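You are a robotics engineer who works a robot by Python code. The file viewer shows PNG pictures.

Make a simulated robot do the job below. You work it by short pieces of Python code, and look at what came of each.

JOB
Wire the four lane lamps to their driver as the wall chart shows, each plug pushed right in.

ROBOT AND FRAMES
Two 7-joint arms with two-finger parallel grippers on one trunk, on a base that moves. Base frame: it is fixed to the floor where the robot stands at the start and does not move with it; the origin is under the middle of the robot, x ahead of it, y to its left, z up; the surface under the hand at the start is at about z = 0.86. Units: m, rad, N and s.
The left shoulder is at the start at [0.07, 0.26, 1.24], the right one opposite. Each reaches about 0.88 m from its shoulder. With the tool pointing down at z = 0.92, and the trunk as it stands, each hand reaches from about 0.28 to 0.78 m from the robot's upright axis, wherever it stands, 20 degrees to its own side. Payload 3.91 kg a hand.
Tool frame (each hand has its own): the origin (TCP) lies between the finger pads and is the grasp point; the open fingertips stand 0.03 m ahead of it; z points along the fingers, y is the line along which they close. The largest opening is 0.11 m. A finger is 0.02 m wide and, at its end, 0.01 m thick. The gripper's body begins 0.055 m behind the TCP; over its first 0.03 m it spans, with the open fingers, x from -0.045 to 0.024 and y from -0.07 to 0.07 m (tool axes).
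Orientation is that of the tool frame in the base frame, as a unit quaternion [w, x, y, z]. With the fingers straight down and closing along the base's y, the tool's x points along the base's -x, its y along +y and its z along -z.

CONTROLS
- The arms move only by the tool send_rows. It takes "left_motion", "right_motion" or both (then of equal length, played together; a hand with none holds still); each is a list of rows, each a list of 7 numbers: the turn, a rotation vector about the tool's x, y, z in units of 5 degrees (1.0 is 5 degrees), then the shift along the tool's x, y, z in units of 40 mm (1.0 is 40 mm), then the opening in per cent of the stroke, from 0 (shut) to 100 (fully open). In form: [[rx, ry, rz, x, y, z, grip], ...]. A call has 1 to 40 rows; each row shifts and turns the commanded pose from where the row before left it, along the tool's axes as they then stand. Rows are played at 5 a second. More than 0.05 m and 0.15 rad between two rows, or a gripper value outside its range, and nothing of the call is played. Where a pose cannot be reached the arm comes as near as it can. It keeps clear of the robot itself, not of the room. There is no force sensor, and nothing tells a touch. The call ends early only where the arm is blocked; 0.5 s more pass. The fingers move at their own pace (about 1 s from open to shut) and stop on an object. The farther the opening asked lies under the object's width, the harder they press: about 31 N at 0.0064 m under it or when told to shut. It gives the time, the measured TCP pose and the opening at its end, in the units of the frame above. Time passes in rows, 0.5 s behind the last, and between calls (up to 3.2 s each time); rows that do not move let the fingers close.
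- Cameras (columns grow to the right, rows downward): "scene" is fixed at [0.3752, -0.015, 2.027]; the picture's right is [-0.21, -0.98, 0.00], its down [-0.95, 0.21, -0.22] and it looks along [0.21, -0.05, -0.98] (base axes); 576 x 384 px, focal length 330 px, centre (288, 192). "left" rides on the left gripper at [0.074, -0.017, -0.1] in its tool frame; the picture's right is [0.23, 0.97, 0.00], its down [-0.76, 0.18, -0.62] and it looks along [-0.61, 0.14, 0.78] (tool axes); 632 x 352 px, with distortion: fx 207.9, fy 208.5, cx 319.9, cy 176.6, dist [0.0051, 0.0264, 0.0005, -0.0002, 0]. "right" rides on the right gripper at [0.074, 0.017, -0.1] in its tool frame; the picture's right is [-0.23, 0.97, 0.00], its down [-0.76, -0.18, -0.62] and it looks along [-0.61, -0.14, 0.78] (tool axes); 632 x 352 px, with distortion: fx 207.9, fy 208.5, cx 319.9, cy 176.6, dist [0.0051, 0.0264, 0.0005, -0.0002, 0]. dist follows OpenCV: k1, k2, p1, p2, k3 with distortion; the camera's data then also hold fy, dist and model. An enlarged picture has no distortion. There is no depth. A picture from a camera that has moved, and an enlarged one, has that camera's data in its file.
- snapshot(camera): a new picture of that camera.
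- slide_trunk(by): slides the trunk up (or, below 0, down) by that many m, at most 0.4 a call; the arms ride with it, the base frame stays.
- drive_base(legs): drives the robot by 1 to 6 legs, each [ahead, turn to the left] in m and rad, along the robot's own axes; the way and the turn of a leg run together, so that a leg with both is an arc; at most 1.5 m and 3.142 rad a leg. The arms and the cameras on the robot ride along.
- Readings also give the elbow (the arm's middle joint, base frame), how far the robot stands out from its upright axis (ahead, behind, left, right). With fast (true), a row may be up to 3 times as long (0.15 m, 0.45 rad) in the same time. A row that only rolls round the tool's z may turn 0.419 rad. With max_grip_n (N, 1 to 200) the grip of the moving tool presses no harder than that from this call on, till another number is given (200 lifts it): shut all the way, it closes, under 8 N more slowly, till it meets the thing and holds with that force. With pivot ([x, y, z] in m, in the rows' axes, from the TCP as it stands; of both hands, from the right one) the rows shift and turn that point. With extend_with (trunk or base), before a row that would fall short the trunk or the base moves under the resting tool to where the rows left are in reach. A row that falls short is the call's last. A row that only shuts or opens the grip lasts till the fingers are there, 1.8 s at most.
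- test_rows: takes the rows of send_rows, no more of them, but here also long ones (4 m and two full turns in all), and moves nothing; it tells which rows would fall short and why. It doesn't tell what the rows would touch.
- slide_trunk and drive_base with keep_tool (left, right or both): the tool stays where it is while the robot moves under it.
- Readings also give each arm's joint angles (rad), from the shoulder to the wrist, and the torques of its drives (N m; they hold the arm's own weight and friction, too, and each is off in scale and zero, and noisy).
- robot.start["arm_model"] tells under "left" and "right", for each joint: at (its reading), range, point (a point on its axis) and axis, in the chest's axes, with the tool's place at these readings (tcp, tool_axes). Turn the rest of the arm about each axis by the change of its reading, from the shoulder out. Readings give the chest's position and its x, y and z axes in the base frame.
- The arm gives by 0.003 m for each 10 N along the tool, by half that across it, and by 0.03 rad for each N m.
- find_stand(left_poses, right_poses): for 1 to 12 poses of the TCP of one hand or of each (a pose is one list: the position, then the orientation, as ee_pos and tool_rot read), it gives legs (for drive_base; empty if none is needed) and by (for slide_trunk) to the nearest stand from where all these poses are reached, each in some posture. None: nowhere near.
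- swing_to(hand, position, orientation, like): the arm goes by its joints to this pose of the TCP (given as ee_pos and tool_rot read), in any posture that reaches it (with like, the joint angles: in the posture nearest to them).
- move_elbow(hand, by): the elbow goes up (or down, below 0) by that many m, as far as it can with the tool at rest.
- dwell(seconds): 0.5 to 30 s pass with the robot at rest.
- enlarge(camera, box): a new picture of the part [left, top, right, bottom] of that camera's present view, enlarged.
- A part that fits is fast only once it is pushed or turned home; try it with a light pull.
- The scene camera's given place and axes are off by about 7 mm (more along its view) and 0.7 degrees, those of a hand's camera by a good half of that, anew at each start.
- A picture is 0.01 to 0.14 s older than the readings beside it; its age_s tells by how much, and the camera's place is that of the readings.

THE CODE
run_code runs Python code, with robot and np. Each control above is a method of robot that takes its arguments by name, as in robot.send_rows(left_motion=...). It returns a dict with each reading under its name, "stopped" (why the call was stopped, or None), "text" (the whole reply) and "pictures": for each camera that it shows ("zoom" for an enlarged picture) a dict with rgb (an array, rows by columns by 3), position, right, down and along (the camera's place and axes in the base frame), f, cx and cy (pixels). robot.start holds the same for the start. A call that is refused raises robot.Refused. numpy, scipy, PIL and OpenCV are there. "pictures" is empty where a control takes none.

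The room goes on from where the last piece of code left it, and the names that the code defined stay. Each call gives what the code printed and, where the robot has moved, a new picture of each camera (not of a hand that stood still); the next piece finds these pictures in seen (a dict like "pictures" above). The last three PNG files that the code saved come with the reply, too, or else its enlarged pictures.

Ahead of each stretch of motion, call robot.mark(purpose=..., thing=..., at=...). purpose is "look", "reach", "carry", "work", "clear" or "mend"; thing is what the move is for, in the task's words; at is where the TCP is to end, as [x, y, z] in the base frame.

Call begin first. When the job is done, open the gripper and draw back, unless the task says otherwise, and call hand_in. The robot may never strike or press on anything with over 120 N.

Request:
begin()

```text
The code runs in /workdir/runs/start0.
time_s: 0.0
left_ee_pos: [0.5344, 0.26, 1.1536]
left_tool_rot: [0.0, 0.0, 1.0, 0.0]
left_opening: 0.1098
left_joint angles: [2.164, 0.536, -1.95, 1.689, -1.459, 0.492, 2.655]
left_joint torques: [19.22, -3.27, 6.45, -4.07, -0.01, 0.08, 0.07]
left_elbow: [0.3584, 0.4313, 1.4191]
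right_ee_pos: [0.3675, -0.1217, 1.2115]
right_tool_rot: [0.0, 0.0, 1.0, 0.0]
right_opening: 0.11
right_joint angles: [2.217, 0.374, -1.461, 2.204, -1.461, 0.684, -2.806]
right_joint torques: [15.42, 0.41, 5.73, -4.16, 0.1, 0.03, 0.05]
right_elbow: [0.3592, -0.3705, 1.4647]
trunk travel left (down, up): [-0.75, 0.19]
robot x, y, heading: [-0.0003, 0.0, -0.004]
stands out: [0.585, 0.284, 0.506, 0.435]
chest position: [0.0008, 0.001, 1.2404]
chest axes: [[1.0, 0.0, -0.0002], [0.0, 1.0, -0.0001], [0.0002, 0.0001, 1.0]]
at 0 s; pictures: scene, right, left
```

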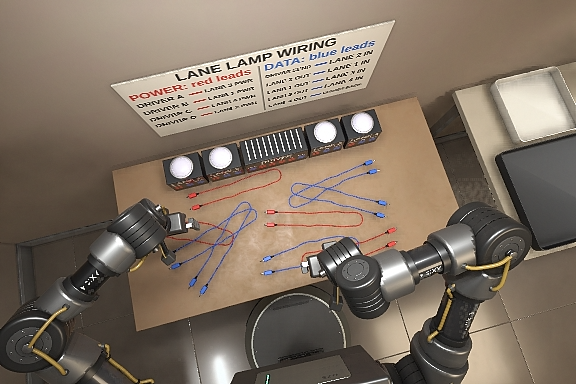

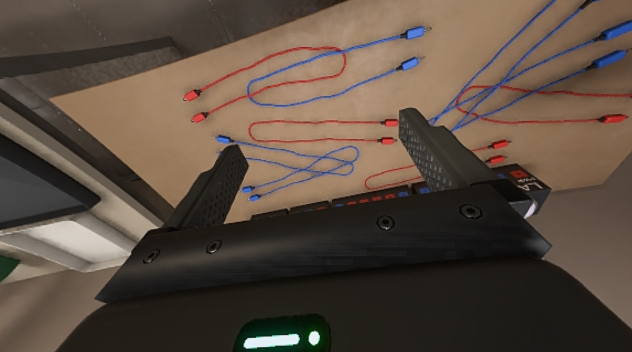

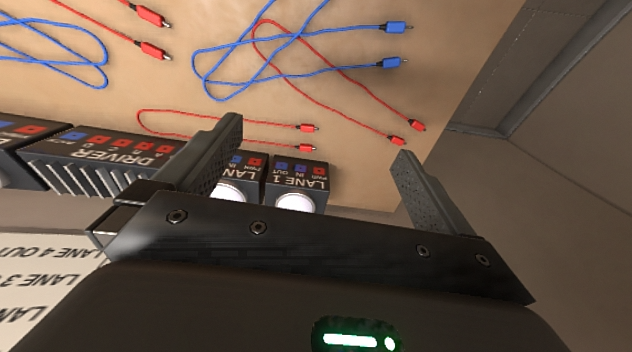

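```python
from PIL import Image
import cv2, os
print(robot.start.keys())
print(robot.start['arm_model'])
def save(p,name):
    Image.fromarray(p['rgb'] if isinstance(p,dict) else p).save(name)
r=robot.enlarge(camera='scene',box=[100,10,410,150]); z=r['pictures']['zoom']; print({k:(v if k!='rgb' else v.shape) for k,v in z.items()})
save(z,'a.png')
r=robot.enlarge(camera='scene',box=[150,95,400,205]); save(r['pictures']['zoom'],'b.png')
r=robot.enlarge(camera='scene',box=[140,140,420,320]); save(r['pictures']['zoom'],'c.png')
```

```text
dict_keys(['stopped', 'text', 'time_s', 'left_ee_pos', 'left_tool_rot', 'left_opening', 'left_joint angles', 'left_joint torques', 'left_elbow', 'right_ee_pos', 'right_tool_rot', 'right_opening', 'right_joint angles', 'right_joint torques', 'right_elbow', 'trunk travel left (down, up)', 'robot x, y, heading', 'stands out', 'chest position', 'chest axes', 'pictures', 'arm_model'])
{'left': {'at': [2.16403, 0.53651, -1.94901, 1.69, -1.45997, 0.49183, 2.65447], 'range': [[-1.15192, 2.96706], [-0.40143, 2.56563], [-2.56563, 2.56563], [0.03491, 2.51327], [-1.46608, 1.46608], [-2.00713, 2.00713], [-3.00197, 3.00197]], 'point': [[0.0698, 0.1877, 0.0001], [0.0698, 0.2601, 0.0001], [0.1507, 0.3181, 0.0547], [0.358, 0.4287, 0.1807], [0.5008, 0.2434, 0.1728], [0.5332, 0.2605, 0.1044], [0.5332, 0.2605, 0.0494]], 'axis': [[0.0, -1.0, -0.0001], [-0.5592, 0.0, 0.829], [-0.7125, -0.5112, -0.4806], [0.3632, 0.3174, -0.876], [-0.7788, -0.4126, -0.4724], [-0.4681, 0.8837, -0.0001], [-0.0002, 0.0, 1.0]], 'slides': [False, False, False, False, False, False, False], 'tcp': [0.5332, 0.2605, -0.0856], 'tool_axes': [[-1.0, 0.0001, -0.0002], [0.0001, 1.0, 0.0], [0.0002, 0.0, -1.0]]}, 'right': {'at': [2.21709, 0.3742, -1.46136, 2.20453, -1.45997, 0.68504, -2.80701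], 'range': [[-1.15192, 2.96706], [-0.40143, 2.56563], [-2.56563, 2.56563], [0.03491, 2.51327], [-1.46608, 1.46608], [-2.00713, 2.00713], [-3.00197, 3.00197]], 'point': [[0.0698, -0.1879, 0.0001], [0.0698, -0.2602, 0.0001], [0.1541, -0.3017, 0.0637], [0.3579, -0.3698, 0.2217], [0.3204, -0.1387, 0.2215], [0.3668, -0.1226, 0.1615], [0.3668, -0.1226, 0.1065]], 'axis': [[0.0, -1.0, -0.0001], [0.6023, 0.0, -0.7982], [0.743, -0.3655, 0.5606], [-0.6306, -0.1017, 0.7694], [0.7315, 0.2533, 0.633], [-0.3274, 0.9449, 0.0003], [0.0003, 0.0004, -1.0]], 'slides': [False, False, False, False, False, False, False], 'tcp': [0.3668, -0.1226, -0.0285], 'tool_axes': [[-1.0, 0.001, -0.0003], [0.001, 1.0, 0.0004], [0.0003, 0.0004, -1.0]]}}
{'position': array([ 0.3752, -0.015 ,  2.027 ]), 'right': array([-0.2137, -0.9769,  0.    ]), 'down': array([-0.9531,  0.2085, -0.2192]), 'along': array([ 0.2141, -0.0468, -0.9757]), 'f': 612.5, 'cx': 349.3, 'cy': 356.7, 'age_s': 0.048, 'rgb': (384, 576, 3)}
at 0 s; pictures: a.png, b.png, c.png
```

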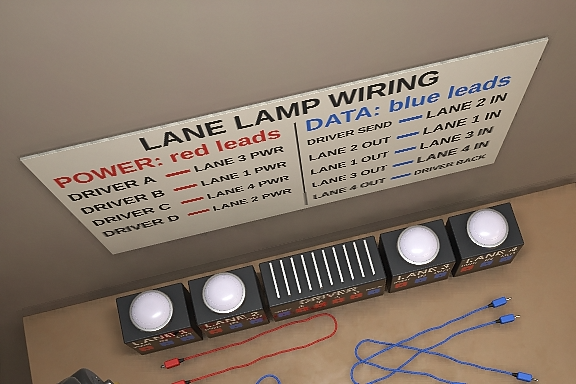

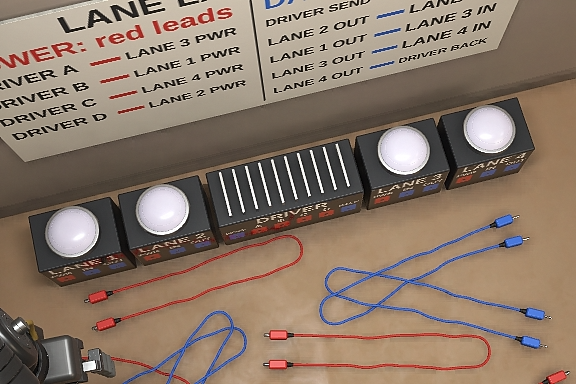

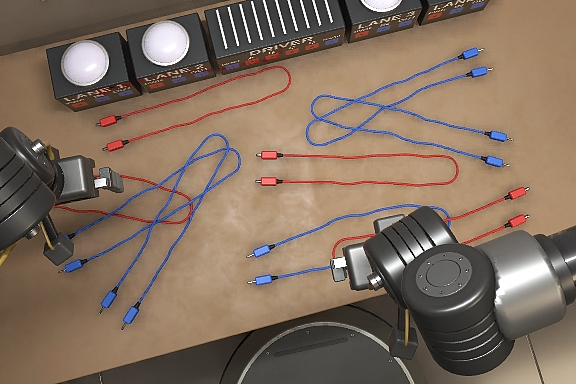

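```python
r=robot.enlarge(camera='scene',box=[115,40,270,143]); save(r['pictures']['zoom'],'a.png')
r=robot.enlarge(camera='scene',box=[250,18,400,118]); save(r['pictures']['zoom'],'b.png')
r=robot.enlarge(camera='scene',box=[225,120,321,184]); save(r['pictures']['zoom'],'c.png')
```

```text
at 0 s; pictures: a.png, b.png, c.png
```

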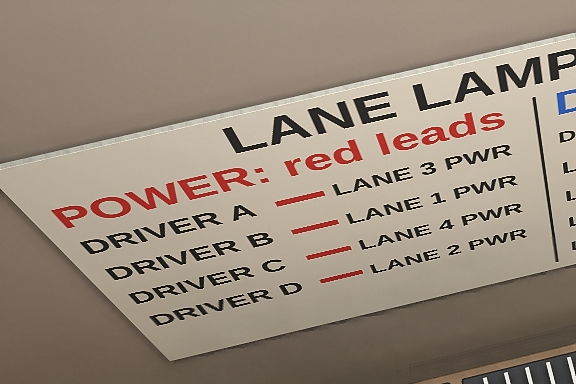

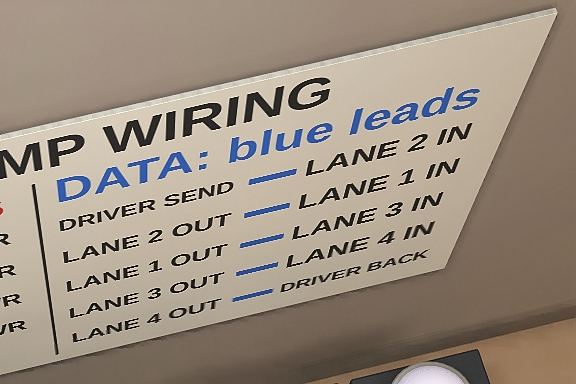

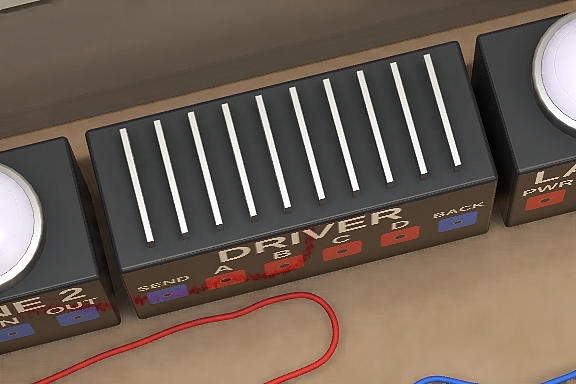

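```python
r=robot.enlarge(camera='left',box=[200,100,360,200]); save(r['pictures']['zoom'],'a.png')
r=robot.enlarge(camera='left',box=[30,100,210,210]); save(r['pictures']['zoom'],'b.png')
r=robot.enlarge(camera='left',box=[340,0,460,80]); save(r['pictures']['zoom'],'c.png')
z=r['pictures']['zoom'];print({k:(v if k!='rgb' else v.shape) for k,v in z.items()})
for c in ['scene','left','right']:
    z=robot.start['pictures'][c];print({k:(v if k!='rgb' else v.shape) for k,v in z.items()})
```

```text
{'position': array([0.4604, 0.2434, 1.2566]), 'right': array([-2.284e-01,  9.736e-01,  6.000e-04]), 'down': array([0.761 , 0.1782, 0.6238]), 'along': array([ 0.6072,  0.143 , -0.7816]), 'f': 932.0, 'cx': -38.2, 'cy': 777.0, 'age_s': 0.023, 'rgb': (351, 632, 3)}
{'position': array([ 0.3752, -0.015 ,  2.027 ]), 'right': array([-0.2137, -0.9769,  0.    ]), 'down': array([-0.9531,  0.2085, -0.2192]), 'along': array([ 0.2141, -0.0468, -0.9757]), 'f': 329.6, 'cx': 288.0, 'cy': 192.0, 'age_s': 0.048, 'rgb': (384, 576, 3)}
{'position': array([0.4604, 0.2434, 1.2566]), 'right': array([-2.284e-01,  9.736e-01,  6.000e-04]), 'down': array([0.761 , 0.1782, 0.6238]), 'along': array([ 0.6072,  0.143 , -0.7816]), 'f': 207.9, 'cx': 319.9, 'cy': 176.6, 'fy': 208.5, 'dist': array([ 0.0051,  0.0264,  0.0005, -0.0002,  0.    ]), 'model': 'radial', 'age_s': 0.023, 'rgb': (352, 632, 3)}
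{'position': array([ 0.2937, -0.1047,  1.3108]), 'right': array([2.273e-01, 9.738e-01, 7.000e-04]), 'down': array([ 0.7622, -0.1783,  0.6223]), 'along': array([ 0.6061, -0.1409, -0.7828]), 'f': 207.9, 'cx': 319.9, 'cy': 176.6, 'fy': 208.5, 'dist': array([ 0.0051,  0.0264,  0.0005, -0.0002,  0.    ]), 'model': 'radial', 'age_s': 0.044, 'rgb': (352, 632, 3)}
at 0 s; pictures: a.png, b.png, c.png
```

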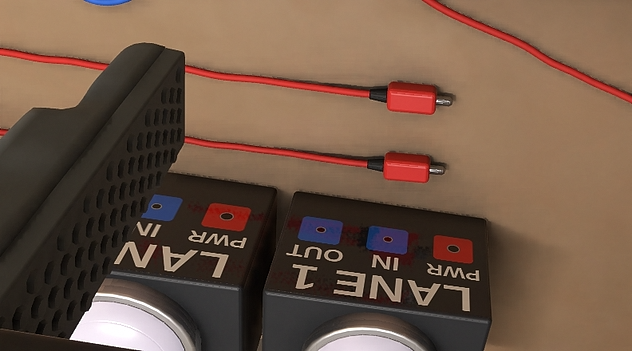

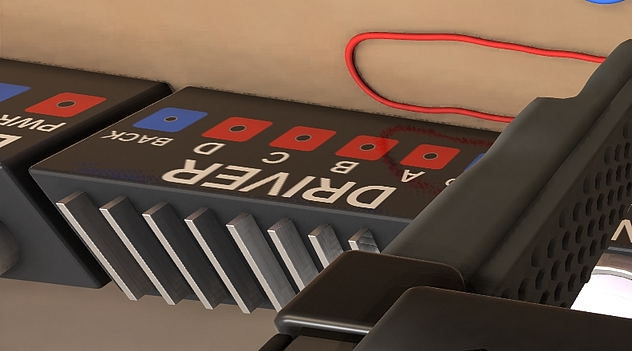

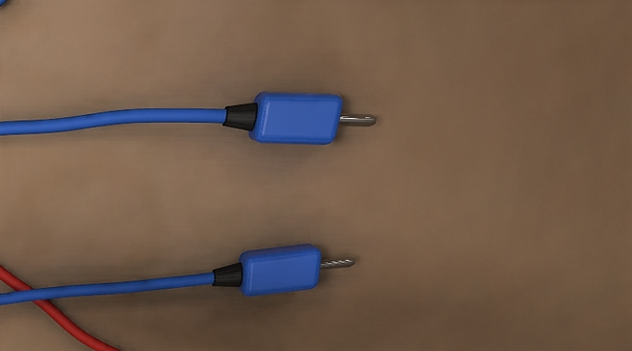

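```python
import pickle
from scipy.spatial.transform import Rotation as Rot
from scipy.optimize import least_squares
P={}
def zoom(cam,box,name,fn=None):
    z=robot.enlarge(camera=cam,box=list(map(float,box)))['pictures']['zoom']; P[name]=z
    save(z,(fn or name)+'.png'); return z
def ray(p,u,v):
    if 'dist' in p and p['dist'] is not None:
        K=np.array([[p['f'],0,p['cx']],[0,p.get('fy',p['f']),p['cy']],[0,0,1]])
        x,y=cv2.undistortPoints(np.array([[[u,v]]],float),K,np.array(p['dist']))[0,0]
    else: x=(u-p['cx'])/p['f']; y=(v-p['cy'])/p['f']
    d=x*p['right']+y*p['down']+p['along']; return d/np.linalg.norm(d)
def atz(p,u,v,z):
    d=ray(p,u,v); return p['position']+d*(z-p['position'][2])/d[2]
def proj(p,X):
    d=np.array(X)-p['position']; x=d@p['right']/(d@p['along']); y=d@p['down']/(d@p['along'])
    if 'dist' in p and p['dist'] is not None:
        k1,k2,p1,p2,k3=p['dist']; r2=x*x+y*y; f=1+k1*r2+k2*r2*r2
        x,y=x*f+2*p1*x*y+p2*(r2+2*x*x), y*f+p1*(r2+2*y*y)+2*p2*x*y
    return np.array([p['cx']+p['f']*x,p['cy']+p.get('fy',p['f'])*y])
def tri(obs):
    A=np.zeros((3,3));b=np.zeros(3)
    for p,u,v in obs:
        d=ray(p,u,v);M=np.eye(3)-np.outer(d,d);A+=M;b+=M@p['position']
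    X=np.linalg.solve(A,b)
    return X,[float(np.linalg.norm(np.cross(X-p['position'],ray(p,u,v)))) for p,u,v in obs]
np.set_printoptions(precision=4,suppress=True,linewidth=150)
zoom('scene',[155,140,251,204],'s_l'); zoom('scene',[295,100,391,164],'s_r'); zoom('right',[320,150,560,240],'r0')
```

```text
at 0 s; pictures: s_l.png, s_r.png, r0.png
```

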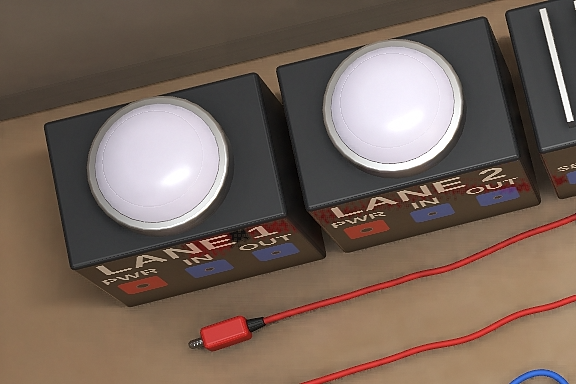

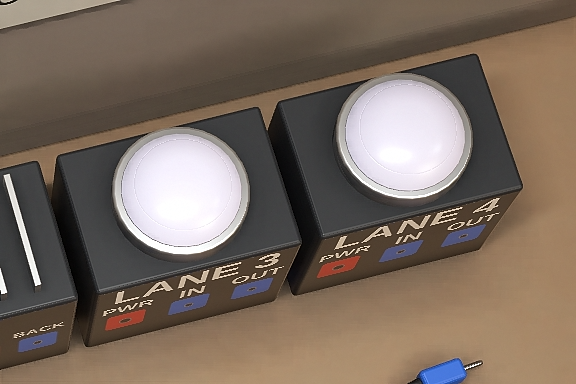

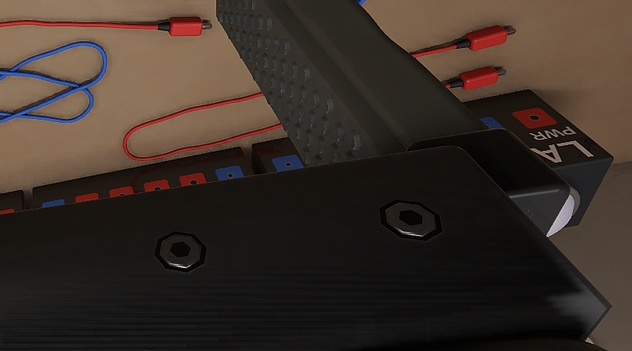

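```python
zoom('right',[170,10,440,210],'r1'); zoom('right',[400,0,632,180],'r2'); zoom('left',[180,0,450,170],'l1')
```

```text
at 0 s; pictures: r1.png, r2.png, l1.png
```

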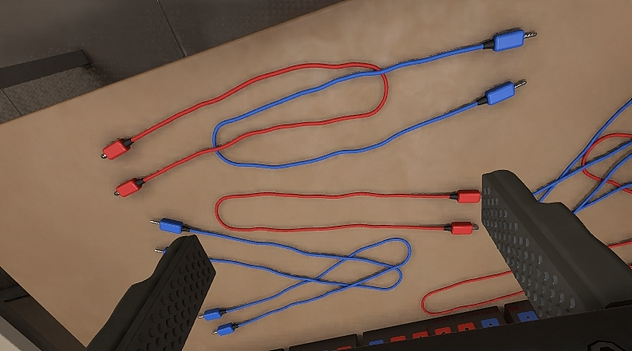

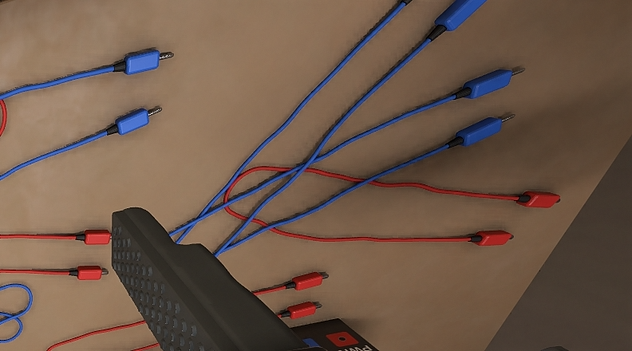

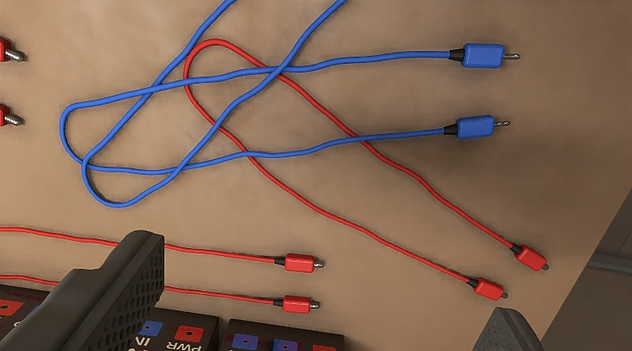

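```python
def scene_tiles(u0=110,v0=95,u1=450,v1=335,w=96,h=64):
    T=[]
    v=v0
    while v<v1:
        u=u0
        while u<u1:
            T.append(robot.enlarge(camera='scene',box=[float(u),float(v),float(u+w),float(v+h)])['pictures']['zoom']); u+=w-6
        v+=h-6
    return T
def projN(p,X):
    d=X-p['position']; zz=d@p['along']; x=d@p['right']/zz; y=d@p['down']/zz
    if 'dist' in p and p['dist'] is not None:
        k1,k2,p1,p2,k3=p['dist']; r2=x*x+y*y; f=1+k1*r2+k2*r2*r2
        x,y=x*f+2*p1*x*y+p2*(r2+2*x*x), y*f+p1*(r2+2*y*y)+2*p2*x*y
    return p['cx']+p['f']*x,p['cy']+p.get('fy',p['f'])*y,zz
def ortho(T,z=0.865,xr=(0.2,0.85),yr=(-0.6,0.6),res=0.001,grid=0.05):
    xs=np.arange(xr[1],xr[0],-res); ys=np.arange(yr[1],yr[0],-res)
    Y,X=np.meshgrid(ys,xs); W=np.stack([X,Y,np.full_like(X,z)],-1)
    out=np.zeros(X.shape+(3,),np.uint8)
    for p in T:
        u,v,zz=projN(p,W); h,w=p['rgb'].shape[:2]
        m=(u>1)&(u<w-2)&(v>1)&(v<h-2)&(zz>0)
        im=cv2.remap(p['rgb'],u.astype(np.float32),v.astype(np.float32),cv2.INTER_LINEAR)
        out[m]=im[m]
    if grid:
        o=out.copy()
        for x in np.arange(np.ceil(xr[0]/grid)*grid,xr[1],grid):
            r=int(round((xr[1]-x)/res)); cv2.line(o,(0,r),(o.shape[1],r),(255,255,255),1); cv2.putText(out,'%.2f'%x,(2,r-2),0,0.4,(255,255,0),1);cv2.putText(o,'%.2f'%x,(2,r-2),0,0.4,(255,255,0),1)
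        for y in np.arange(np.ceil(yr[0]/grid)*grid,yr[1],grid):
            c=int(round((yr[1]-y)/res)); cv2.line(o,(c,0),(c,o.shape[0]),(255,255,255),1); cv2.putText(out,'%.2f'%y,(c+2,12),0,0.4,(255,255,0),1);cv2.putText(o,'%.2f'%y,(c+2,12),0,0.4,(255,255,0),1)
        out=(0.8*out+0.2*o).astype(np.uint8)
    return out
T0=scene_tiles()
save(ortho(T0),'map.png')
```

```text
Traceback (most recent call last):
  File "code6", line 34, in <module>
    T0=scene_tiles()
  File "code6", line 8, in scene_tiles
    T.append(robot.enlarge(camera='scene',box=[float(u),float(v),float(u+w),float(v+h)])['pictures']['zoom']); u+=w-6
             ~~~~~~~~~~~~~^^^^^^^^^^^^^^^^^^^^^^^^^^^^^^^^^^^^^^^^^^^^^^^^^^^^^^^^^^^^^^
Refused: 391.0 is not a number from 0 to 384
at 0 s; pictures: 030_zoom.png, 031_zoom.png, 032_zoom.png
```

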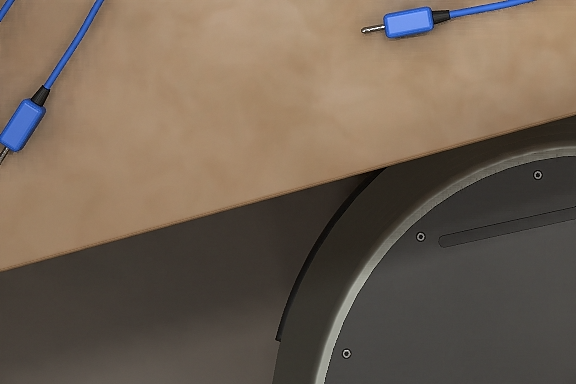

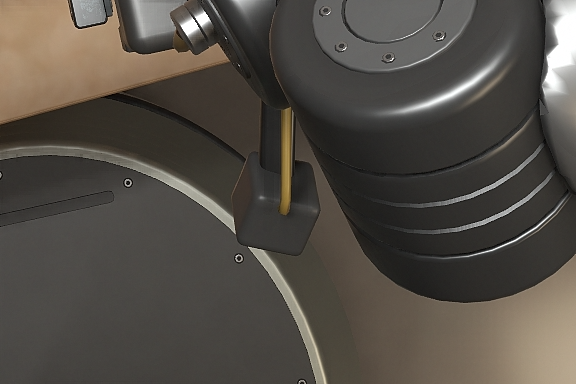

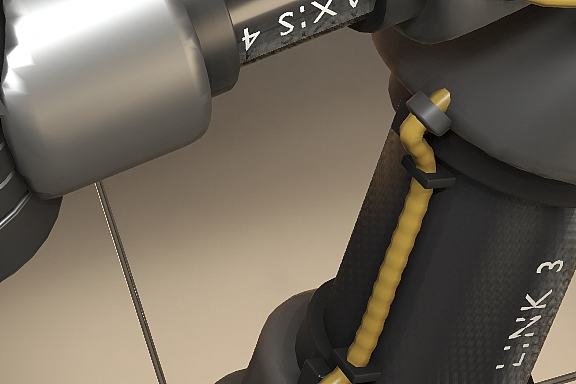

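```python
T0=scene_tiles(v1=320)
save(ortho(T0),'map.png')
```

```text
at 0 s; pictures: map.png
```

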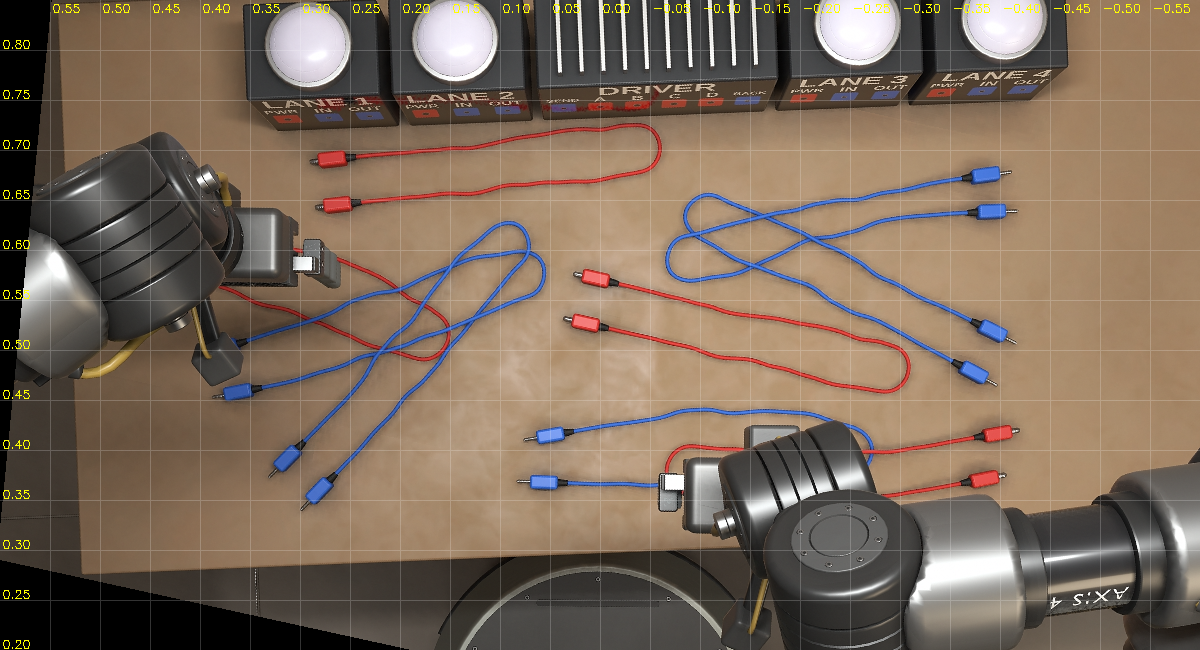

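```python
zoom('left',[240,130,346,189],'l_s1'); zoom('left',[195,10,320,110],'l_x'); zoom('left',[60,120,166,179],'l_s2')
```

```text
at 0 s; pictures: l_s1.png, l_x.png, l_s2.png
```

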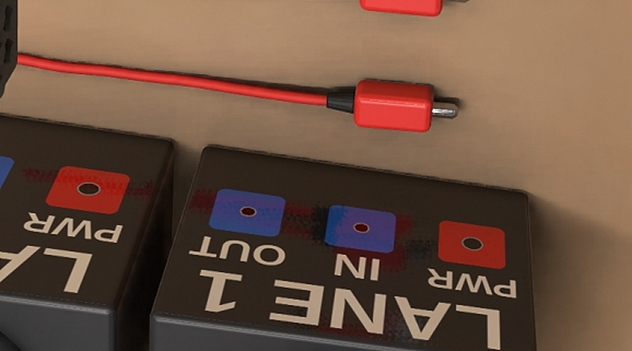

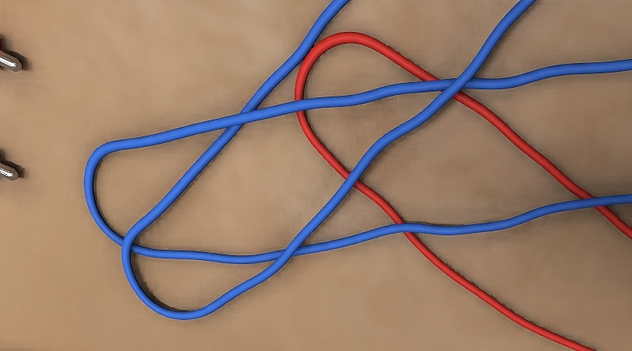

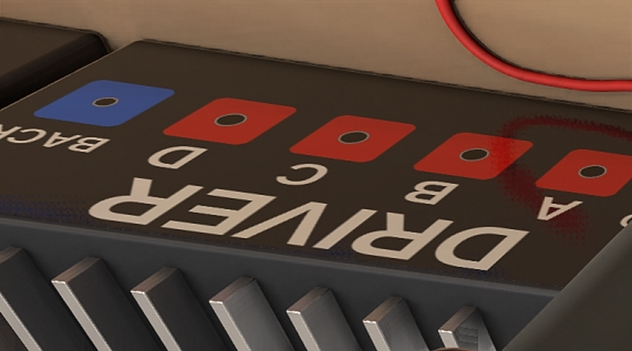

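```python
zoom('right',[270,135,376,194],'r_x'); zoom('right',[240,35,360,115],'r_x2'); zoom('left',[100,0,206,59],'l_p')
```

```text
at 0 s; pictures: r_x.png, r_x2.png, l_p.png
```

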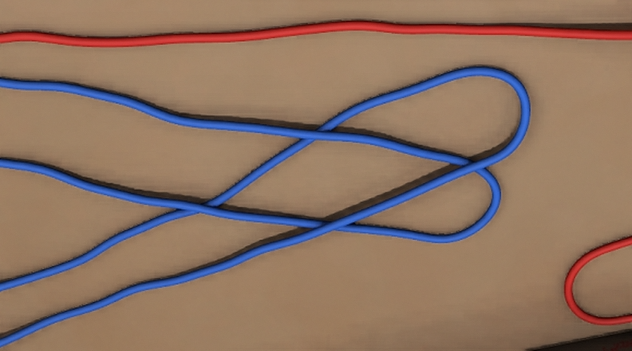

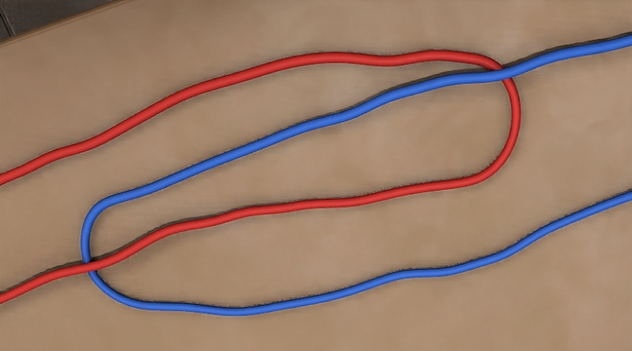

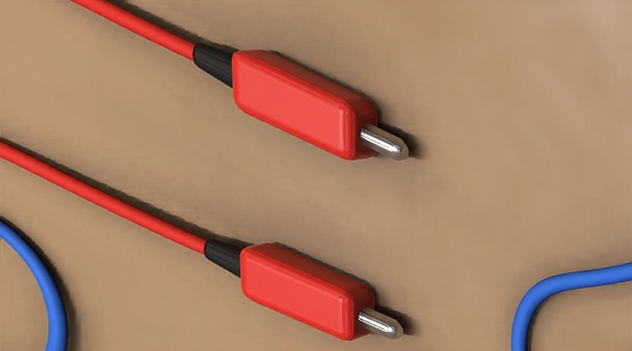

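```python
for n,a,b in [('L1P',(142,284),(472,244)),('L1I',(209,268),(361,228)),('L1O',(276,253),(248,211)),('L2P',(366,228),(89,188)),
              ('botL',(128,306),(528,192)),('botR',(326,258),(204,145)),('topR',(287,218),(150,316)),('pin',(189,344),(458,111))]:
    X,e=tri([(P['s_l'],*a),(P['l_s1'],*b)]); print(n,X,np.round(e,4))
S=robot.start
for c in ['left','right']:
    p=S['pictures'][c]; q=S[c+'_tool_rot']; R=Rot.from_quat([q[1],q[2],q[3],q[0]]).as_matrix()
    print(c,S[c+'_ee_pos'],q,R.T@(p['position']-np.array(S[c+'_ee_pos'])),R.T@p['right'],R.T@p['down'],R.T@p['along'])
print(S['text'])
zoom('left',[0,0,632,352],'lf'); zoom('scene',[120,180,240,260],'sh'); zoom('scene',[290,225,410,320],'sh2')
print(P['lf']['position'],P['l_s1']['position'],P['l_s1']['along'])
```

```text
L1P [0.7204 0.3027 0.9028] [0.0006 0.0006]
L1I [0.7213 0.2627 0.9041] [0.0007 0.0007]
L1O [0.7218 0.223  0.9053] [0.0011 0.0011]
L2P [0.7259 0.1689 0.9038] [0.0007 0.0007]
botL [0.7214 0.3248 0.8613] [0.0009 0.0009]
botR [0.7239 0.2017 0.8675] [0.0009 0.0009]
topR [0.7217 0.2014 0.9668] [0.0016 0.0016]
pin [0.6885 0.2901 0.8679] [0.0005 0.0005]
left [0.5344, 0.26, 1.1536] [0.0, 0.0, 1.0, 0.0] [ 0.074  -0.0166 -0.103 ] [ 0.2284  0.9736 -0.0006] [-0.761   0.1782 -0.6238] [-0.6072  0.143   0.7816]
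right [0.3675, -0.1217, 1.2115] [0.0, 0.0, 1.0, 0.0] [ 0.0738  0.017  -0.0993] [-0.2273  0.9738 -0.0007] [-0.7622 -0.1783 -0.6223] [-0.6061 -0.1409  0.7828]
time_s: 0.0
left_ee_pos: [0.5344, 0.26, 1.1536]
left_tool_rot: [0.0, 0.0, 1.0, 0.0]
left_opening: 0.1098
left_joint angles: [2.164, 0.536, -1.95, 1.689, -1.459, 0.492, 2.655]
left_joint torques: [19.22, -3.27, 6.45, -4.07, -0.01, 0.08, 0.07]
left_elbow: [0.3584, 0.4313, 1.4191]
right_ee_pos: [0.3675, -0.1217, 1.2115]
right_tool_rot: [0.0, 0.0, 1.0, 0.0]
right_opening: 0.11
right_joint angles: [2.217, 0.374, -1.461, 2.204, -1.461, 0.684, -2.806]
right_joint torques: [15.42, 0.41, 5.73, -4.16, 0.1, 0.03, 0.05]
right_elbow: [0.3592, -0.3705, 1.4647]
trunk travel left (down, up): [-0.75, 0.19]
robot x, y, heading: [-0.0003, 0.0, -0.004]
stands out: [0.585, 0.284, 0.506, 0.435]
chest position: [0.0008, 0.001, 1.2404]
chest axes: [[1.0, 0.0, -0.0002], [0.0, 1.0, -0.0001], [0.0002, 0.0001, 1.0]]
[0.4604 0.2434 1.2566] [0.4604 0.2434 1.2566] [ 0.6072  0.143  -0.7816]
at 0 s; pictures: lf.png, sh.png, sh2.png
```

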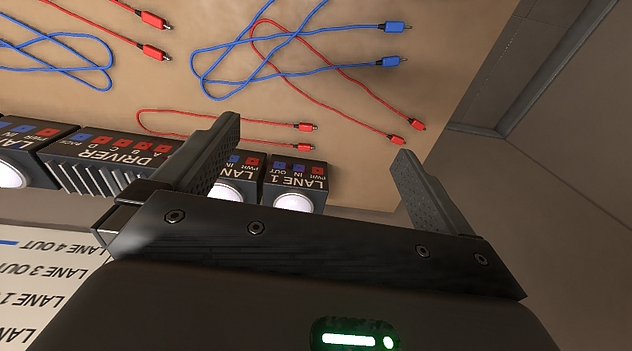

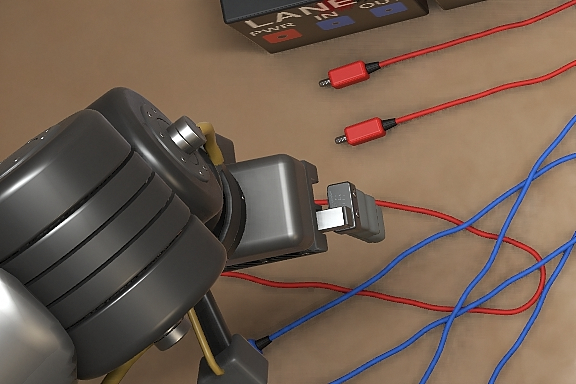

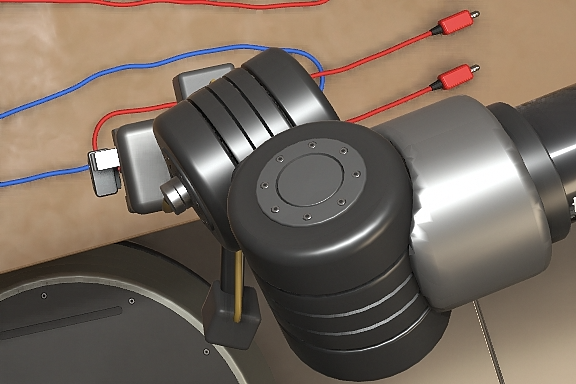

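```python
AM=robot.start['arm_model']
CH=np.array([0.0008,0.001,1.2404])
def rotm(a,t): return Rot.from_rotvec(np.array(a)/np.linalg.norm(a)*t).as_matrix()
def fk(h,q,ch=None,full=False):
    ch=CH if ch is None else ch
    m=AM[h]; R=np.eye(3); t=np.zeros(3); pts=[];axs=[]
    for i in range(7):
        a=np.array(m['axis'][i]); p=np.array(m['point'][i])
        pts.append(R@p+t+ch); axs.append(R@a)
        Ri=rotm(a,q[i]-m['at'][i]); t=t+R@(p-Ri@p); R=R@Ri
    pos=R@np.array(m['tcp'])+t+ch; Rt=R@np.array(m['tool_axes']).T
    return (pos,Rt,np.array(pts),np.array(axs)) if full else (pos,Rt)
def q2R(q): return Rot.from_quat([q[1],q[2],q[3],q[0]]).as_matrix()
def R2q(R):
    x,y,z,w=Rot.from_matrix(R).as_quat(); return [float(w),float(x),float(y),float(z)]
def toolR(yaw,th,flip=False,roll=0):
    # plug heading yaw (deg); tool leans by th so that it points forward along heading; roll about heading
    t=np.radians(th); z=np.array([np.sin(t),0,-np.cos(t)]); x=np.array([-np.cos(t),0,-np.sin(t)])
    if flip: x=-x
    R=np.stack([x,np.cross(z,x),z],1)
    return rotm([0,0,1],np.radians(yaw))@rotm([1,0,0],np.radians(roll))@R
def ik(h,pos,R,q0,ch=None,iters=120,margin=0.0,null=0.02):
    lo,hi=np.array(AM[h]['range']).T; lo=lo+margin;hi=hi-margin; q=np.clip(np.array(q0,float),lo,hi)
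    for it in range(iters):
        p,Rt,pts,axs=fk(h,q,ch,True)
        e=np.r_[pos-p,0.3*Rot.from_matrix(R@Rt.T).as_rotvec()]
        if np.linalg.norm(e)<2e-4: break
        J=np.r_[np.cross(axs,p-pts).T,0.3*axs.T]
        act=np.ones(7,bool)
        for _ in range(4):
            Ja=J*act; dq=Ja.T@np.linalg.solve(Ja@Ja.T+1e-4*np.eye(6),e)
            bad=act&(((q<=lo+1e-6)&(dq<0))|((q>=hi-1e-6)&(dq>0)))
            if not bad.any(): break
            act&=~bad
        s=np.abs(dq).max(); 
        if s>0.3: dq*=0.3/s
        q=np.clip(q+dq,lo,hi)
    return q,np.linalg.norm(e)
rng=np.random.default_rng(0)
def sols(h,pos,R,n=12,ch=None,margin=0.0):
    out=[];lo,hi=np.array(AM[h]['range']).T
    for k in range(n):
        q0=np.array(AM[h]['at'])+rng.normal(0,0.5,7); q0[6]=rng.uniform(-2.5,2.5)
        q,e=ik(h,np.array(pos),R,q0,ch,60,margin)
        if e<1e-3: out.append(q)
    return out
import time
t=time.time()
for h,ys in [('left',[0.3,0.1,-0.1]),('right',[-0.42,-0.2,0.0,0.15])]:
  for y in ys:
    for th,fl in [(20,False),(40,True)]:
        s=sols(h,[0.705,y,0.92],toolR(0,th,fl))
        print(h,y,th,fl,len(s))
        for q in sorted(s,key=lambda q:q[6])[::max(1,len(s)//3)]: print('    ',np.round(q,2),np.round(fk(h,q,None,True)[2][3],2))
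print(time.time()-t)
```

```text
left 0.3 20 False 9
     [ 1.37  0.5  -1.36  1.05 -1.25 -0.37  2.01] [0.41 0.42 1.18]
     [ 1.54  0.5  -1.81  1.13 -1.06 -0.13  2.21] [0.42 0.41 1.22]
     [ 1.6   0.48 -1.94  1.15 -0.99 -0.06  2.27] [0.42 0.41 1.24]
left 0.3 40 True 12
     [ 1.61  0.62 -2.08  1.49 -0.62 -0.45 -0.78] [0.4  0.46 1.24]
     [ 1.67  0.58 -2.21  1.49 -0.56 -0.42 -0.72] [0.4  0.45 1.26]
     [ 1.77  0.5  -2.44  1.51 -0.44 -0.37 -0.58] [0.41 0.42 1.29]
left 0.1 20 False 9
     [ 1.53  0.08 -1.79  0.93 -1.14 -0.17  2.43] [0.45 0.26 1.22]
     [ 1.59  0.06 -1.97  0.97 -1.05 -0.05  2.54] [0.45 0.25 1.24]
     [ 1.63  0.04 -2.06  1.   -0.99  0.01  2.6 ] [0.45 0.25 1.25]
left 0.1 40 True 12
     [ 1.48  0.21 -1.81  1.31 -0.94 -0.63 -0.58] [0.44 0.31 1.2 ]
     [ 1.64  0.13 -2.14  1.34 -0.8  -0.47 -0.36] [0.45 0.28 1.25]
     [ 1.79 -0.02 -2.51  1.38 -0.59 -0.32 -0.1 ] [0.45 0.23 1.3 ]
left -0.1 20 False 0
left -0.1 40 True 12
     [ 1.39 -0.36 -1.7   0.58 -0.93 -0.59 -0.77] [0.41 0.1  1.18]
     [ 1.45 -0.4  -1.92  0.58 -0.94 -0.4  -0.59] [0.4  0.09 1.19]
     [ 1.45 -0.4  -1.92  0.58 -0.94 -0.4  -0.59] [0.4  0.09 1.19]
right -0.42 20 False 2
     [ 1.52  0.65 -1.76  0.98 -1.03 -0.03  1.92] [ 0.39 -0.47  1.22]
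     [ 1.63  0.63 -2.05  1.04 -0.88  0.1   2.08] [ 0.39 -0.46  1.24]
right -0.42 40 True 12
     [ 1.11  0.85 -1.14  1.34 -0.83 -0.5  -1.45] [ 0.32 -0.52  1.13]
     [ 1.64  0.8  -2.18  1.39 -0.46 -0.26 -0.99] [ 0.35 -0.51  1.24]
     [ 1.78  0.7  -2.5   1.41 -0.29 -0.21 -0.81] [ 0.37 -0.49  1.28]
right -0.2 20 False 8
     [ 1.53  0.31 -1.78  1.09 -1.11 -0.18  2.35] [ 0.44 -0.35  1.22]
     [ 1.59  0.3  -1.91  1.12 -1.04 -0.1   2.42] [ 0.44 -0.34  1.24]
     [ 1.63  0.29 -2.02  1.14 -0.98 -0.05  2.48] [ 0.44 -0.34  1.25]
     [ 1.67  0.26 -2.14  1.16 -0.9   0.01  2.55] [ 0.44 -0.33  1.26]
right -0.2 40 True 12
     [ 1.17  0.48 -1.22  1.41 -1.01 -0.84 -1.07] [ 0.4  -0.41  1.11]
     [ 1.53  0.44 -1.9   1.45 -0.8  -0.57 -0.68] [ 0.42 -0.4   1.22]
     [ 1.62  0.4  -2.08  1.46 -0.73 -0.51 -0.57] [ 0.43 -0.38  1.24]
right 0.0 20 False 5
     [ 1.55 -0.25 -2.02  0.59 -1.08  0.07  2.51] [ 0.43 -0.14  1.22]
     [ 1.55 -0.25 -2.02  0.59 -1.08  0.07  2.52] [ 0.43 -0.14  1.22]
     [ 1.56 -0.25 -2.08  0.62 -1.05  0.11  2.56] [ 0.43 -0.14  1.22]
     [ 1.58 -0.25 -2.13  0.64 -1.02  0.15  2.6 ] [ 0.43 -0.14  1.23]
     [ 1.58 -0.25 -2.15  0.65 -1.01  0.16  2.62] [ 0.43 -0.14  1.23]
right 0.0 40 True 11
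     [ 1.53 -0.07 -1.93  1.08 -0.94 -0.52 -0.45] [ 0.45 -0.2   1.21]
     [ 1.6  -0.11 -2.11  1.1  -0.88 -0.41 -0.32] [ 0.44 -0.19  1.23]
     [ 1.7  -0.2  -2.37  1.13 -0.76 -0.26 -0.11] [ 0.44 -0.16  1.26]
     [ 1.76 -0.28 -2.57  1.16 -0.64 -0.17  0.05] [ 0.43 -0.14  1.28]
right 0.15 20 False 0
right 0.15 40 True 0
7.438249588012695
at 0 s; pictures: none, as the robot has not moved
```

```python
def plug_from(p,rear,tip,z=0.868):
    a=atz(p,*rear,z);b=atz(p,*tip,z); d=(b-a)[:2]; return a,b,np.degrees(np.arctan2(d[1],d[0]))
for n,r,t in [('B1a',(450,55),(520,56)),('B1b',(444,130),(510,123)),('R4a',(512,248),(548,268)),('R4b',(468,280),(507,296)),('R1a',(275,260),(325,264)),('R1b',(274,301),(320,304))]:
    print(n,plug_from(P['l1'],r,t))
PL={'R1a':(0.646,0.263,93),'R1b':(0.692,0.268,95),'R2a':(0.527,0.015,78),'R2b':(0.573,0.005,75),'R3a':(0.372,-0.387,-82),'R3b':(0.417,-0.398,-82),
'R4a':(0.60,0.46,65),'R4b':(0.64,0.44,65),'B1a':(0.458,0.363,103),'B1b':(0.503,0.375,108),'B2a':(0.36,0.28,135),'B2b':(0.392,0.313,135),'B3a':(0.368,0.055,90),'B3b':(0.415,0.05,100),
'B4a':(0.639,-0.39,-88),'B4b':(0.676,-0.385,-83),'B5a':(0.477,-0.373,-118),'B5b':(0.52,-0.392,-115)}
t=time.time()
for n,(x,y,yaw) in PL.items():
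    if n.endswith('b'): continue
    for h in ['left','right']:
        s=''
        for th in [0,20,30,40]:
            R=toolR(yaw,th,True); pos=np.array([x,y,0.867])-0.03*R[:,2]
            ss=sols(h,pos,R,8); s+=' th%d:%d'%(th,len(ss))
            if ss: s+='(q5 %.2f q7 %.2f)'%(max(q[4] for q in ss),ss[int(np.argmax([q[4] for q in ss]))][6])
        print(n,h,s)
print(time.time()-t)
```

```text
B1a (array([0.4615, 0.3365, 0.868 ]), array([0.4504, 0.3862, 0.868 ]), np.float64(102.53299245270861))
B1b (array([0.5081, 0.3514, 0.868 ]), array([0.4916, 0.4001, 0.868 ]), np.float64(108.70942691998364))
R4a (array([0.5861, 0.4523, 0.868 ]), array([0.5968, 0.496 , 0.868 ]), np.float64(76.31141212125843))
R4b (array([0.6263, 0.4263, 0.868 ]), array([0.6339, 0.4722, 0.868 ]), np.float64(80.59658117202457))
R1a (array([0.6487, 0.238 , 0.868 ]), array([0.6419, 0.2853, 0.868 ]), np.float64(98.24511950994756))
R1b (array([0.6933, 0.2441, 0.868 ]), array([0.6861, 0.2904, 0.868 ]), np.float64(98.88480106936674))
R1a left  th0:8(q5 -0.71 q7 1.14) th20:5(q5 -1.09 q7 1.05) th30:7(q5 -1.32 q7 0.90) th40:0
R1a right  th0:0 th20:0 th30:0 th40:0
R2a left  th0:7(q5 -0.78 q7 1.44) th20:6(q5 -1.15 q7 1.38) th30:0 th40:0
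R2a right  th0:7(q5 -0.50 q7 -1.10) th20:7(q5 0.59 q7 1.77) th30:7(q5 -0.16 q7 -1.34) th40:5(q5 -0.03 q7 -1.49)
R3a left  th0:0 th20:0 th30:0 th40:0
R3a right  th0:5(q5 -0.91 q7 0.97) th20:7(q5 -1.12 q7 1.47) th30:7(q5 -1.26 q7 1.72) th40:6(q5 -1.41 q7 1.91)
R4a left  th0:7(q5 -0.85 q7 0.22) th20:8(q5 -0.96 q7 0.43) th30:8(q5 -1.02 q7 0.57) th40:8(q5 -1.11 q7 0.73)
R4a right  th0:0 th20:0 th30:0 th40:0
B1a left  th0:8(q5 -0.83 q7 1.33) th20:8(q5 -1.16 q7 1.55) th30:7(q5 -1.25 q7 1.63) th40:8(q5 -1.29 q7 1.68)
B1a right  th0:0 th20:0 th30:0 th40:0
B2a left  th0:5(q5 -0.76 q7 2.32) th20:5(q5 -0.89 q7 2.42) th30:4(q5 -1.34 q7 2.34) th40:4(q5 -1.36 q7 2.27)
B2a right  th0:0 th20:0 th30:0 th40:0
B3a left  th0:8(q5 -0.81 q7 2.05) th20:7(q5 -0.89 q7 2.15) th30:8(q5 -1.36 q7 2.02) th40:0
B3a right  th0:6(q5 -0.83 q7 -1.03) th20:6(q5 -0.21 q7 -1.11) th30:7(q5 -0.11 q7 -1.32) th40:5(q5 -0.52 q7 -1.69)
B4a left  th0:0 th20:0 th30:0 th40:0
B4a right  th0:6(q5 -0.83 q7 0.73) th20:7(q5 -1.06 q7 0.81) th30:7(q5 -1.16 q7 0.86) th40:7(q5 -1.30 q7 0.85)
B5a left  th0:0 th20:0 th30:0 th40:0
B5a right  th0:5(q5 -0.81 q7 1.54) th20:5(q5 -1.10 q7 1.66) th30:2(q5 -1.37 q7 1.62) th40:5(q5 -1.46 q7 1.59)
33.71197319030762
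at 0 s; pictures: none, as the robot has not moved
```

```python
def drawpts(p,pts,col=(0,255,0),lines=None):
    im=p['rgb'].copy()
    uv=[proj(p,X) for X in pts]
    for u,v in uv:
        if abs(u)<5000 and abs(v)<5000: cv2.drawMarker(im,(int(round(u)),int(round(v))),col,cv2.MARKER_CROSS,8,1)
    return im
ims=[]
for c,boxes in [('right',[[180,130,286,189],[370,95,476,154]]),('left',[[180,100,286,159],[370,135,476,194]])]:
    q=S[c+'_tool_rot'];R=q2R(q);t=np.array(S[c+'_ee_pos'])
    pts=[t+R@np.array([x,y,0.03]) for x in(-0.01,0.01) for y in(-0.065,-0.055,0.055,0.065)]
    row=[]
    for i,b in enumerate(boxes):
        z=zoom(c,b,'f_%s%d'%(c,i)); row.append(drawpts(z,pts))
    ims.append(np.hstack(row))
save(np.vstack(ims),'f.png')
p=S['pictures']['left'];R=q2R(S['left_tool_rot']);t=np.array(S['left_ee_pos'])
for uv in [(165,190),(490,237),(535,298),(100,262),(177,216),(483,259)]:
    print(uv,R.T@(atz(p,*uv,t[2]+0.055)-t))
```

```text
(165, 190) [ 0.0208 -0.053  -0.055 ]
(490, 237) [ 0.0231  0.061  -0.055 ]
(535, 298) [-0.0146  0.1158 -0.055 ]
(100, 262) [-0.0275 -0.0857 -0.055 ]
(177, 216) [ 0.0087 -0.0517 -0.055 ]
(483, 259) [ 0.0094  0.069  -0.055 ]
at 0 s; pictures: f_left0.png, f_left1.png, f.png
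```

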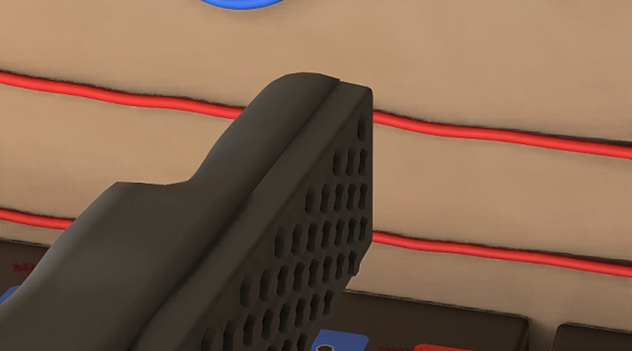

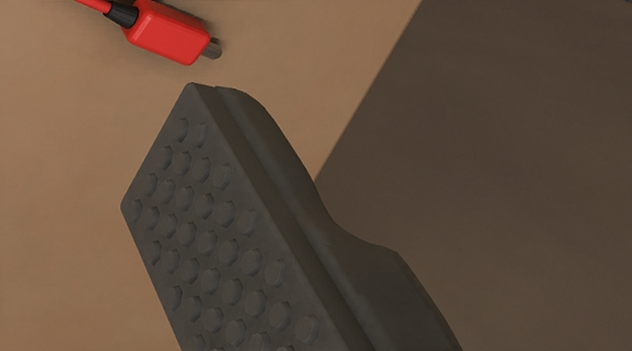

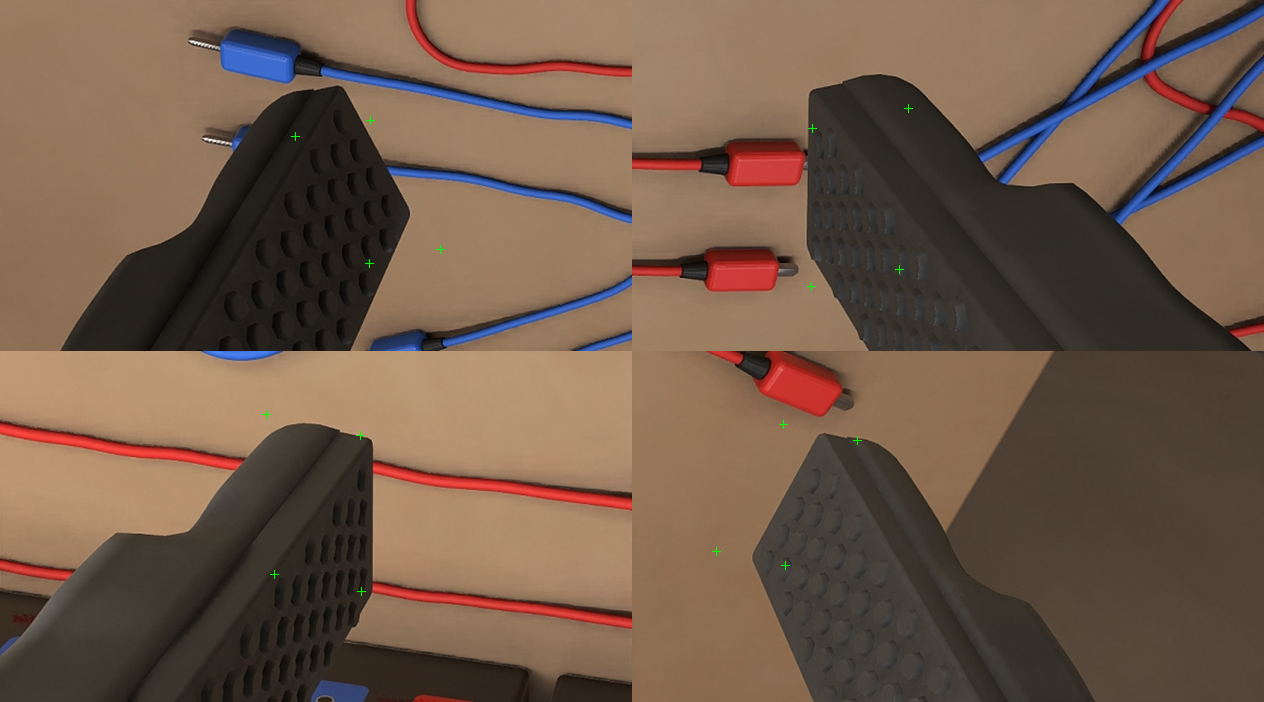

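```python
from scipy.spatial.transform import Slerp
CMD={'left':[np.array([0.534,0.2607,1.1548]),toolR(0,0)],'right':[np.array([0.3675,-0.1217,1.2117]),toolR(0,0)]}
GR={'left':100.0,'right':100.0}
LOG=[]
def TCP(tip,R): return np.array(tip,float)-0.03*R[:,2]
def plan(h,wps,v=0.04,w=0.13,blend=0.05,start=None,g0=None,ease=2.5):
    # wps: list of (pos,R,grip or None); smooth rounded path from the commanded pose
    p0,R0=start or CMD[h]; g=GR[h] if g0 is None else g0
    Ps=[p0];Rs=[R0];Gs=[g]
    for p,R,gg in wps:
        Ps.append(np.array(p,float));Rs.append(R);g=g if gg is None else gg;Gs.append(g)
    Ps=np.array(Ps); n=len(Ps)
    ang=[Rot.from_matrix(Rs[i].T@Rs[i+1]).magnitude() for i in range(n-1)]
    dist=np.linalg.norm(np.diff(Ps,axis=0),axis=1)
    cost=np.maximum(np.maximum(dist/v,np.array(ang)/w),1e-3); s=np.r_[0,np.cumsum(cost)]
    sl=Slerp(s,Rot.from_matrix(Rs))
    def lin(t):
        t=min(max(t,0),s[-1]); return np.array([np.interp(t,s,Ps[:,k]) for k in range(3)]),sl(t)
    def at(t):
        for i in range(1,n-1):
            ba=min(0.5*cost[i-1],blend*cost[i-1]/max(dist[i-1],1e-6)); bb=min(0.5*cost[i],blend*cost[i]/max(dist[i],1e-6)); b=min(ba,bb)
            if abs(t-s[i])<b:
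                u=(t-s[i]+b)/(2*b); (pa,ra),(pb,rb),(pc,rc)=lin(s[i]-b),lin(s[i]),lin(s[i]+b)
                p=(1-u)**2*pa+2*u*(1-u)*pb+u*u*pc
                r=rb*Rot.from_rotvec((1-u)**2*(rb.inv()*ra).as_rotvec()+u*u*(rb.inv()*rc).as_rotvec())
                return p,r
        return lin(t)
    N=int(np.ceil(s[-1]+ease))
    k=np.arange(N)+0.5; sp=np.minimum(1,np.minimum(k,N-k)/ease); 
    while sp.sum()<s[-1]:
        N+=1;k=np.arange(N)+0.5; sp=np.minimum(1,np.minimum(k,N-k)/ease)
    ts=np.cumsum(sp)/sp.sum()*s[-1]
    rows=[];p,R=p0,R0;poses=[]
    for t in ts:
        pn,rn=at(t);Rn=rn.as_matrix()
        rows.append([float(x) for x in np.r_[Rot.from_matrix(R.T@Rn).as_rotvec()/np.radians(5),R.T@(pn-p)/0.04,np.interp(t,s,Gs)]]);p,R=pn,Rn;poses.append((p,R))
    return rows,poses
def test(h,rows):
    r=robot.test_rows(**{h+'_motion':rows}); return r['text']
def report(h,r):
    p,R=CMD[h]; Rm=q2R(r[h+'_tool_rot']); 
    print(h,'t',r['time_s'],'stopped',r['stopped'],'cmd',p,'meas-cmd mm',(np.array(r[h+'_ee_pos'])-p)*1000,'rot deg',np.degrees(Rot.from_matrix(Rm@R.T).as_rotvec()).round(2),'open',r[h+'_opening'],'\n   q',r[h+'_joint angles'],'tau',r[h+'_joint torques'],'chest',r['chest position'])
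LAST=S
def send(h,rows,**kw):
    global LAST
    for i in range(0,len(rows),40):
        part=rows[i:i+40]
        r=robot.send_rows(**{h+'_motion':part},**kw); LAST=r
        p,R=CMD[h]
        for row in part:
            p=p+R@np.array(row[3:6])*0.04; R=R@Rot.from_rotvec(np.array(row[:3])*np.radians(5)).as_matrix()
        CMD[h]=[p,R];GR[h]=part[-1][6]
        LOG.append((h,p.copy(),R.copy(),{k:v for k,v in r.items() if k!='pictures'}))
        if r['stopped']: print('STOPPED',r['text']); break
    report(h,r); return r
def go(h,wps,v=0.04,w=0.13,blend=0.05,ease=2.5,**kw):
    rows,_=plan(h,wps,v,w,blend,ease=ease); print(len(rows),'rows'); return send(h,rows,**kw)
Rg=toolR(75,38,True)
rows,poses=plan('right',[(TCP([0.573,0.0,0.94],Rg),Rg,30)])
print(len(rows)); print(test('right',rows))
rows2,_=plan('right',[(TCP([0.573,0.0,0.94],Rg),Rg,30),(TCP([0.573,0.005,0.868],Rg),Rg,30),(TCP([0.573,0.005,0.93],Rg),Rg,30),(TCP([0.64,-0.2,0.92],toolR(0,38,True)),toolR(0,38,True),30),(TCP([0.72,-0.2,0.9],toolR(0,38,True)),toolR(0,38,True),30)],v=0.048,w=0.148,ease=1)
print(len(rows2)); print(test('right',rows2[:40]))
```

```text
18
every row is in reach
28
every row is in reach
at 0 s; pictures: scene
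```

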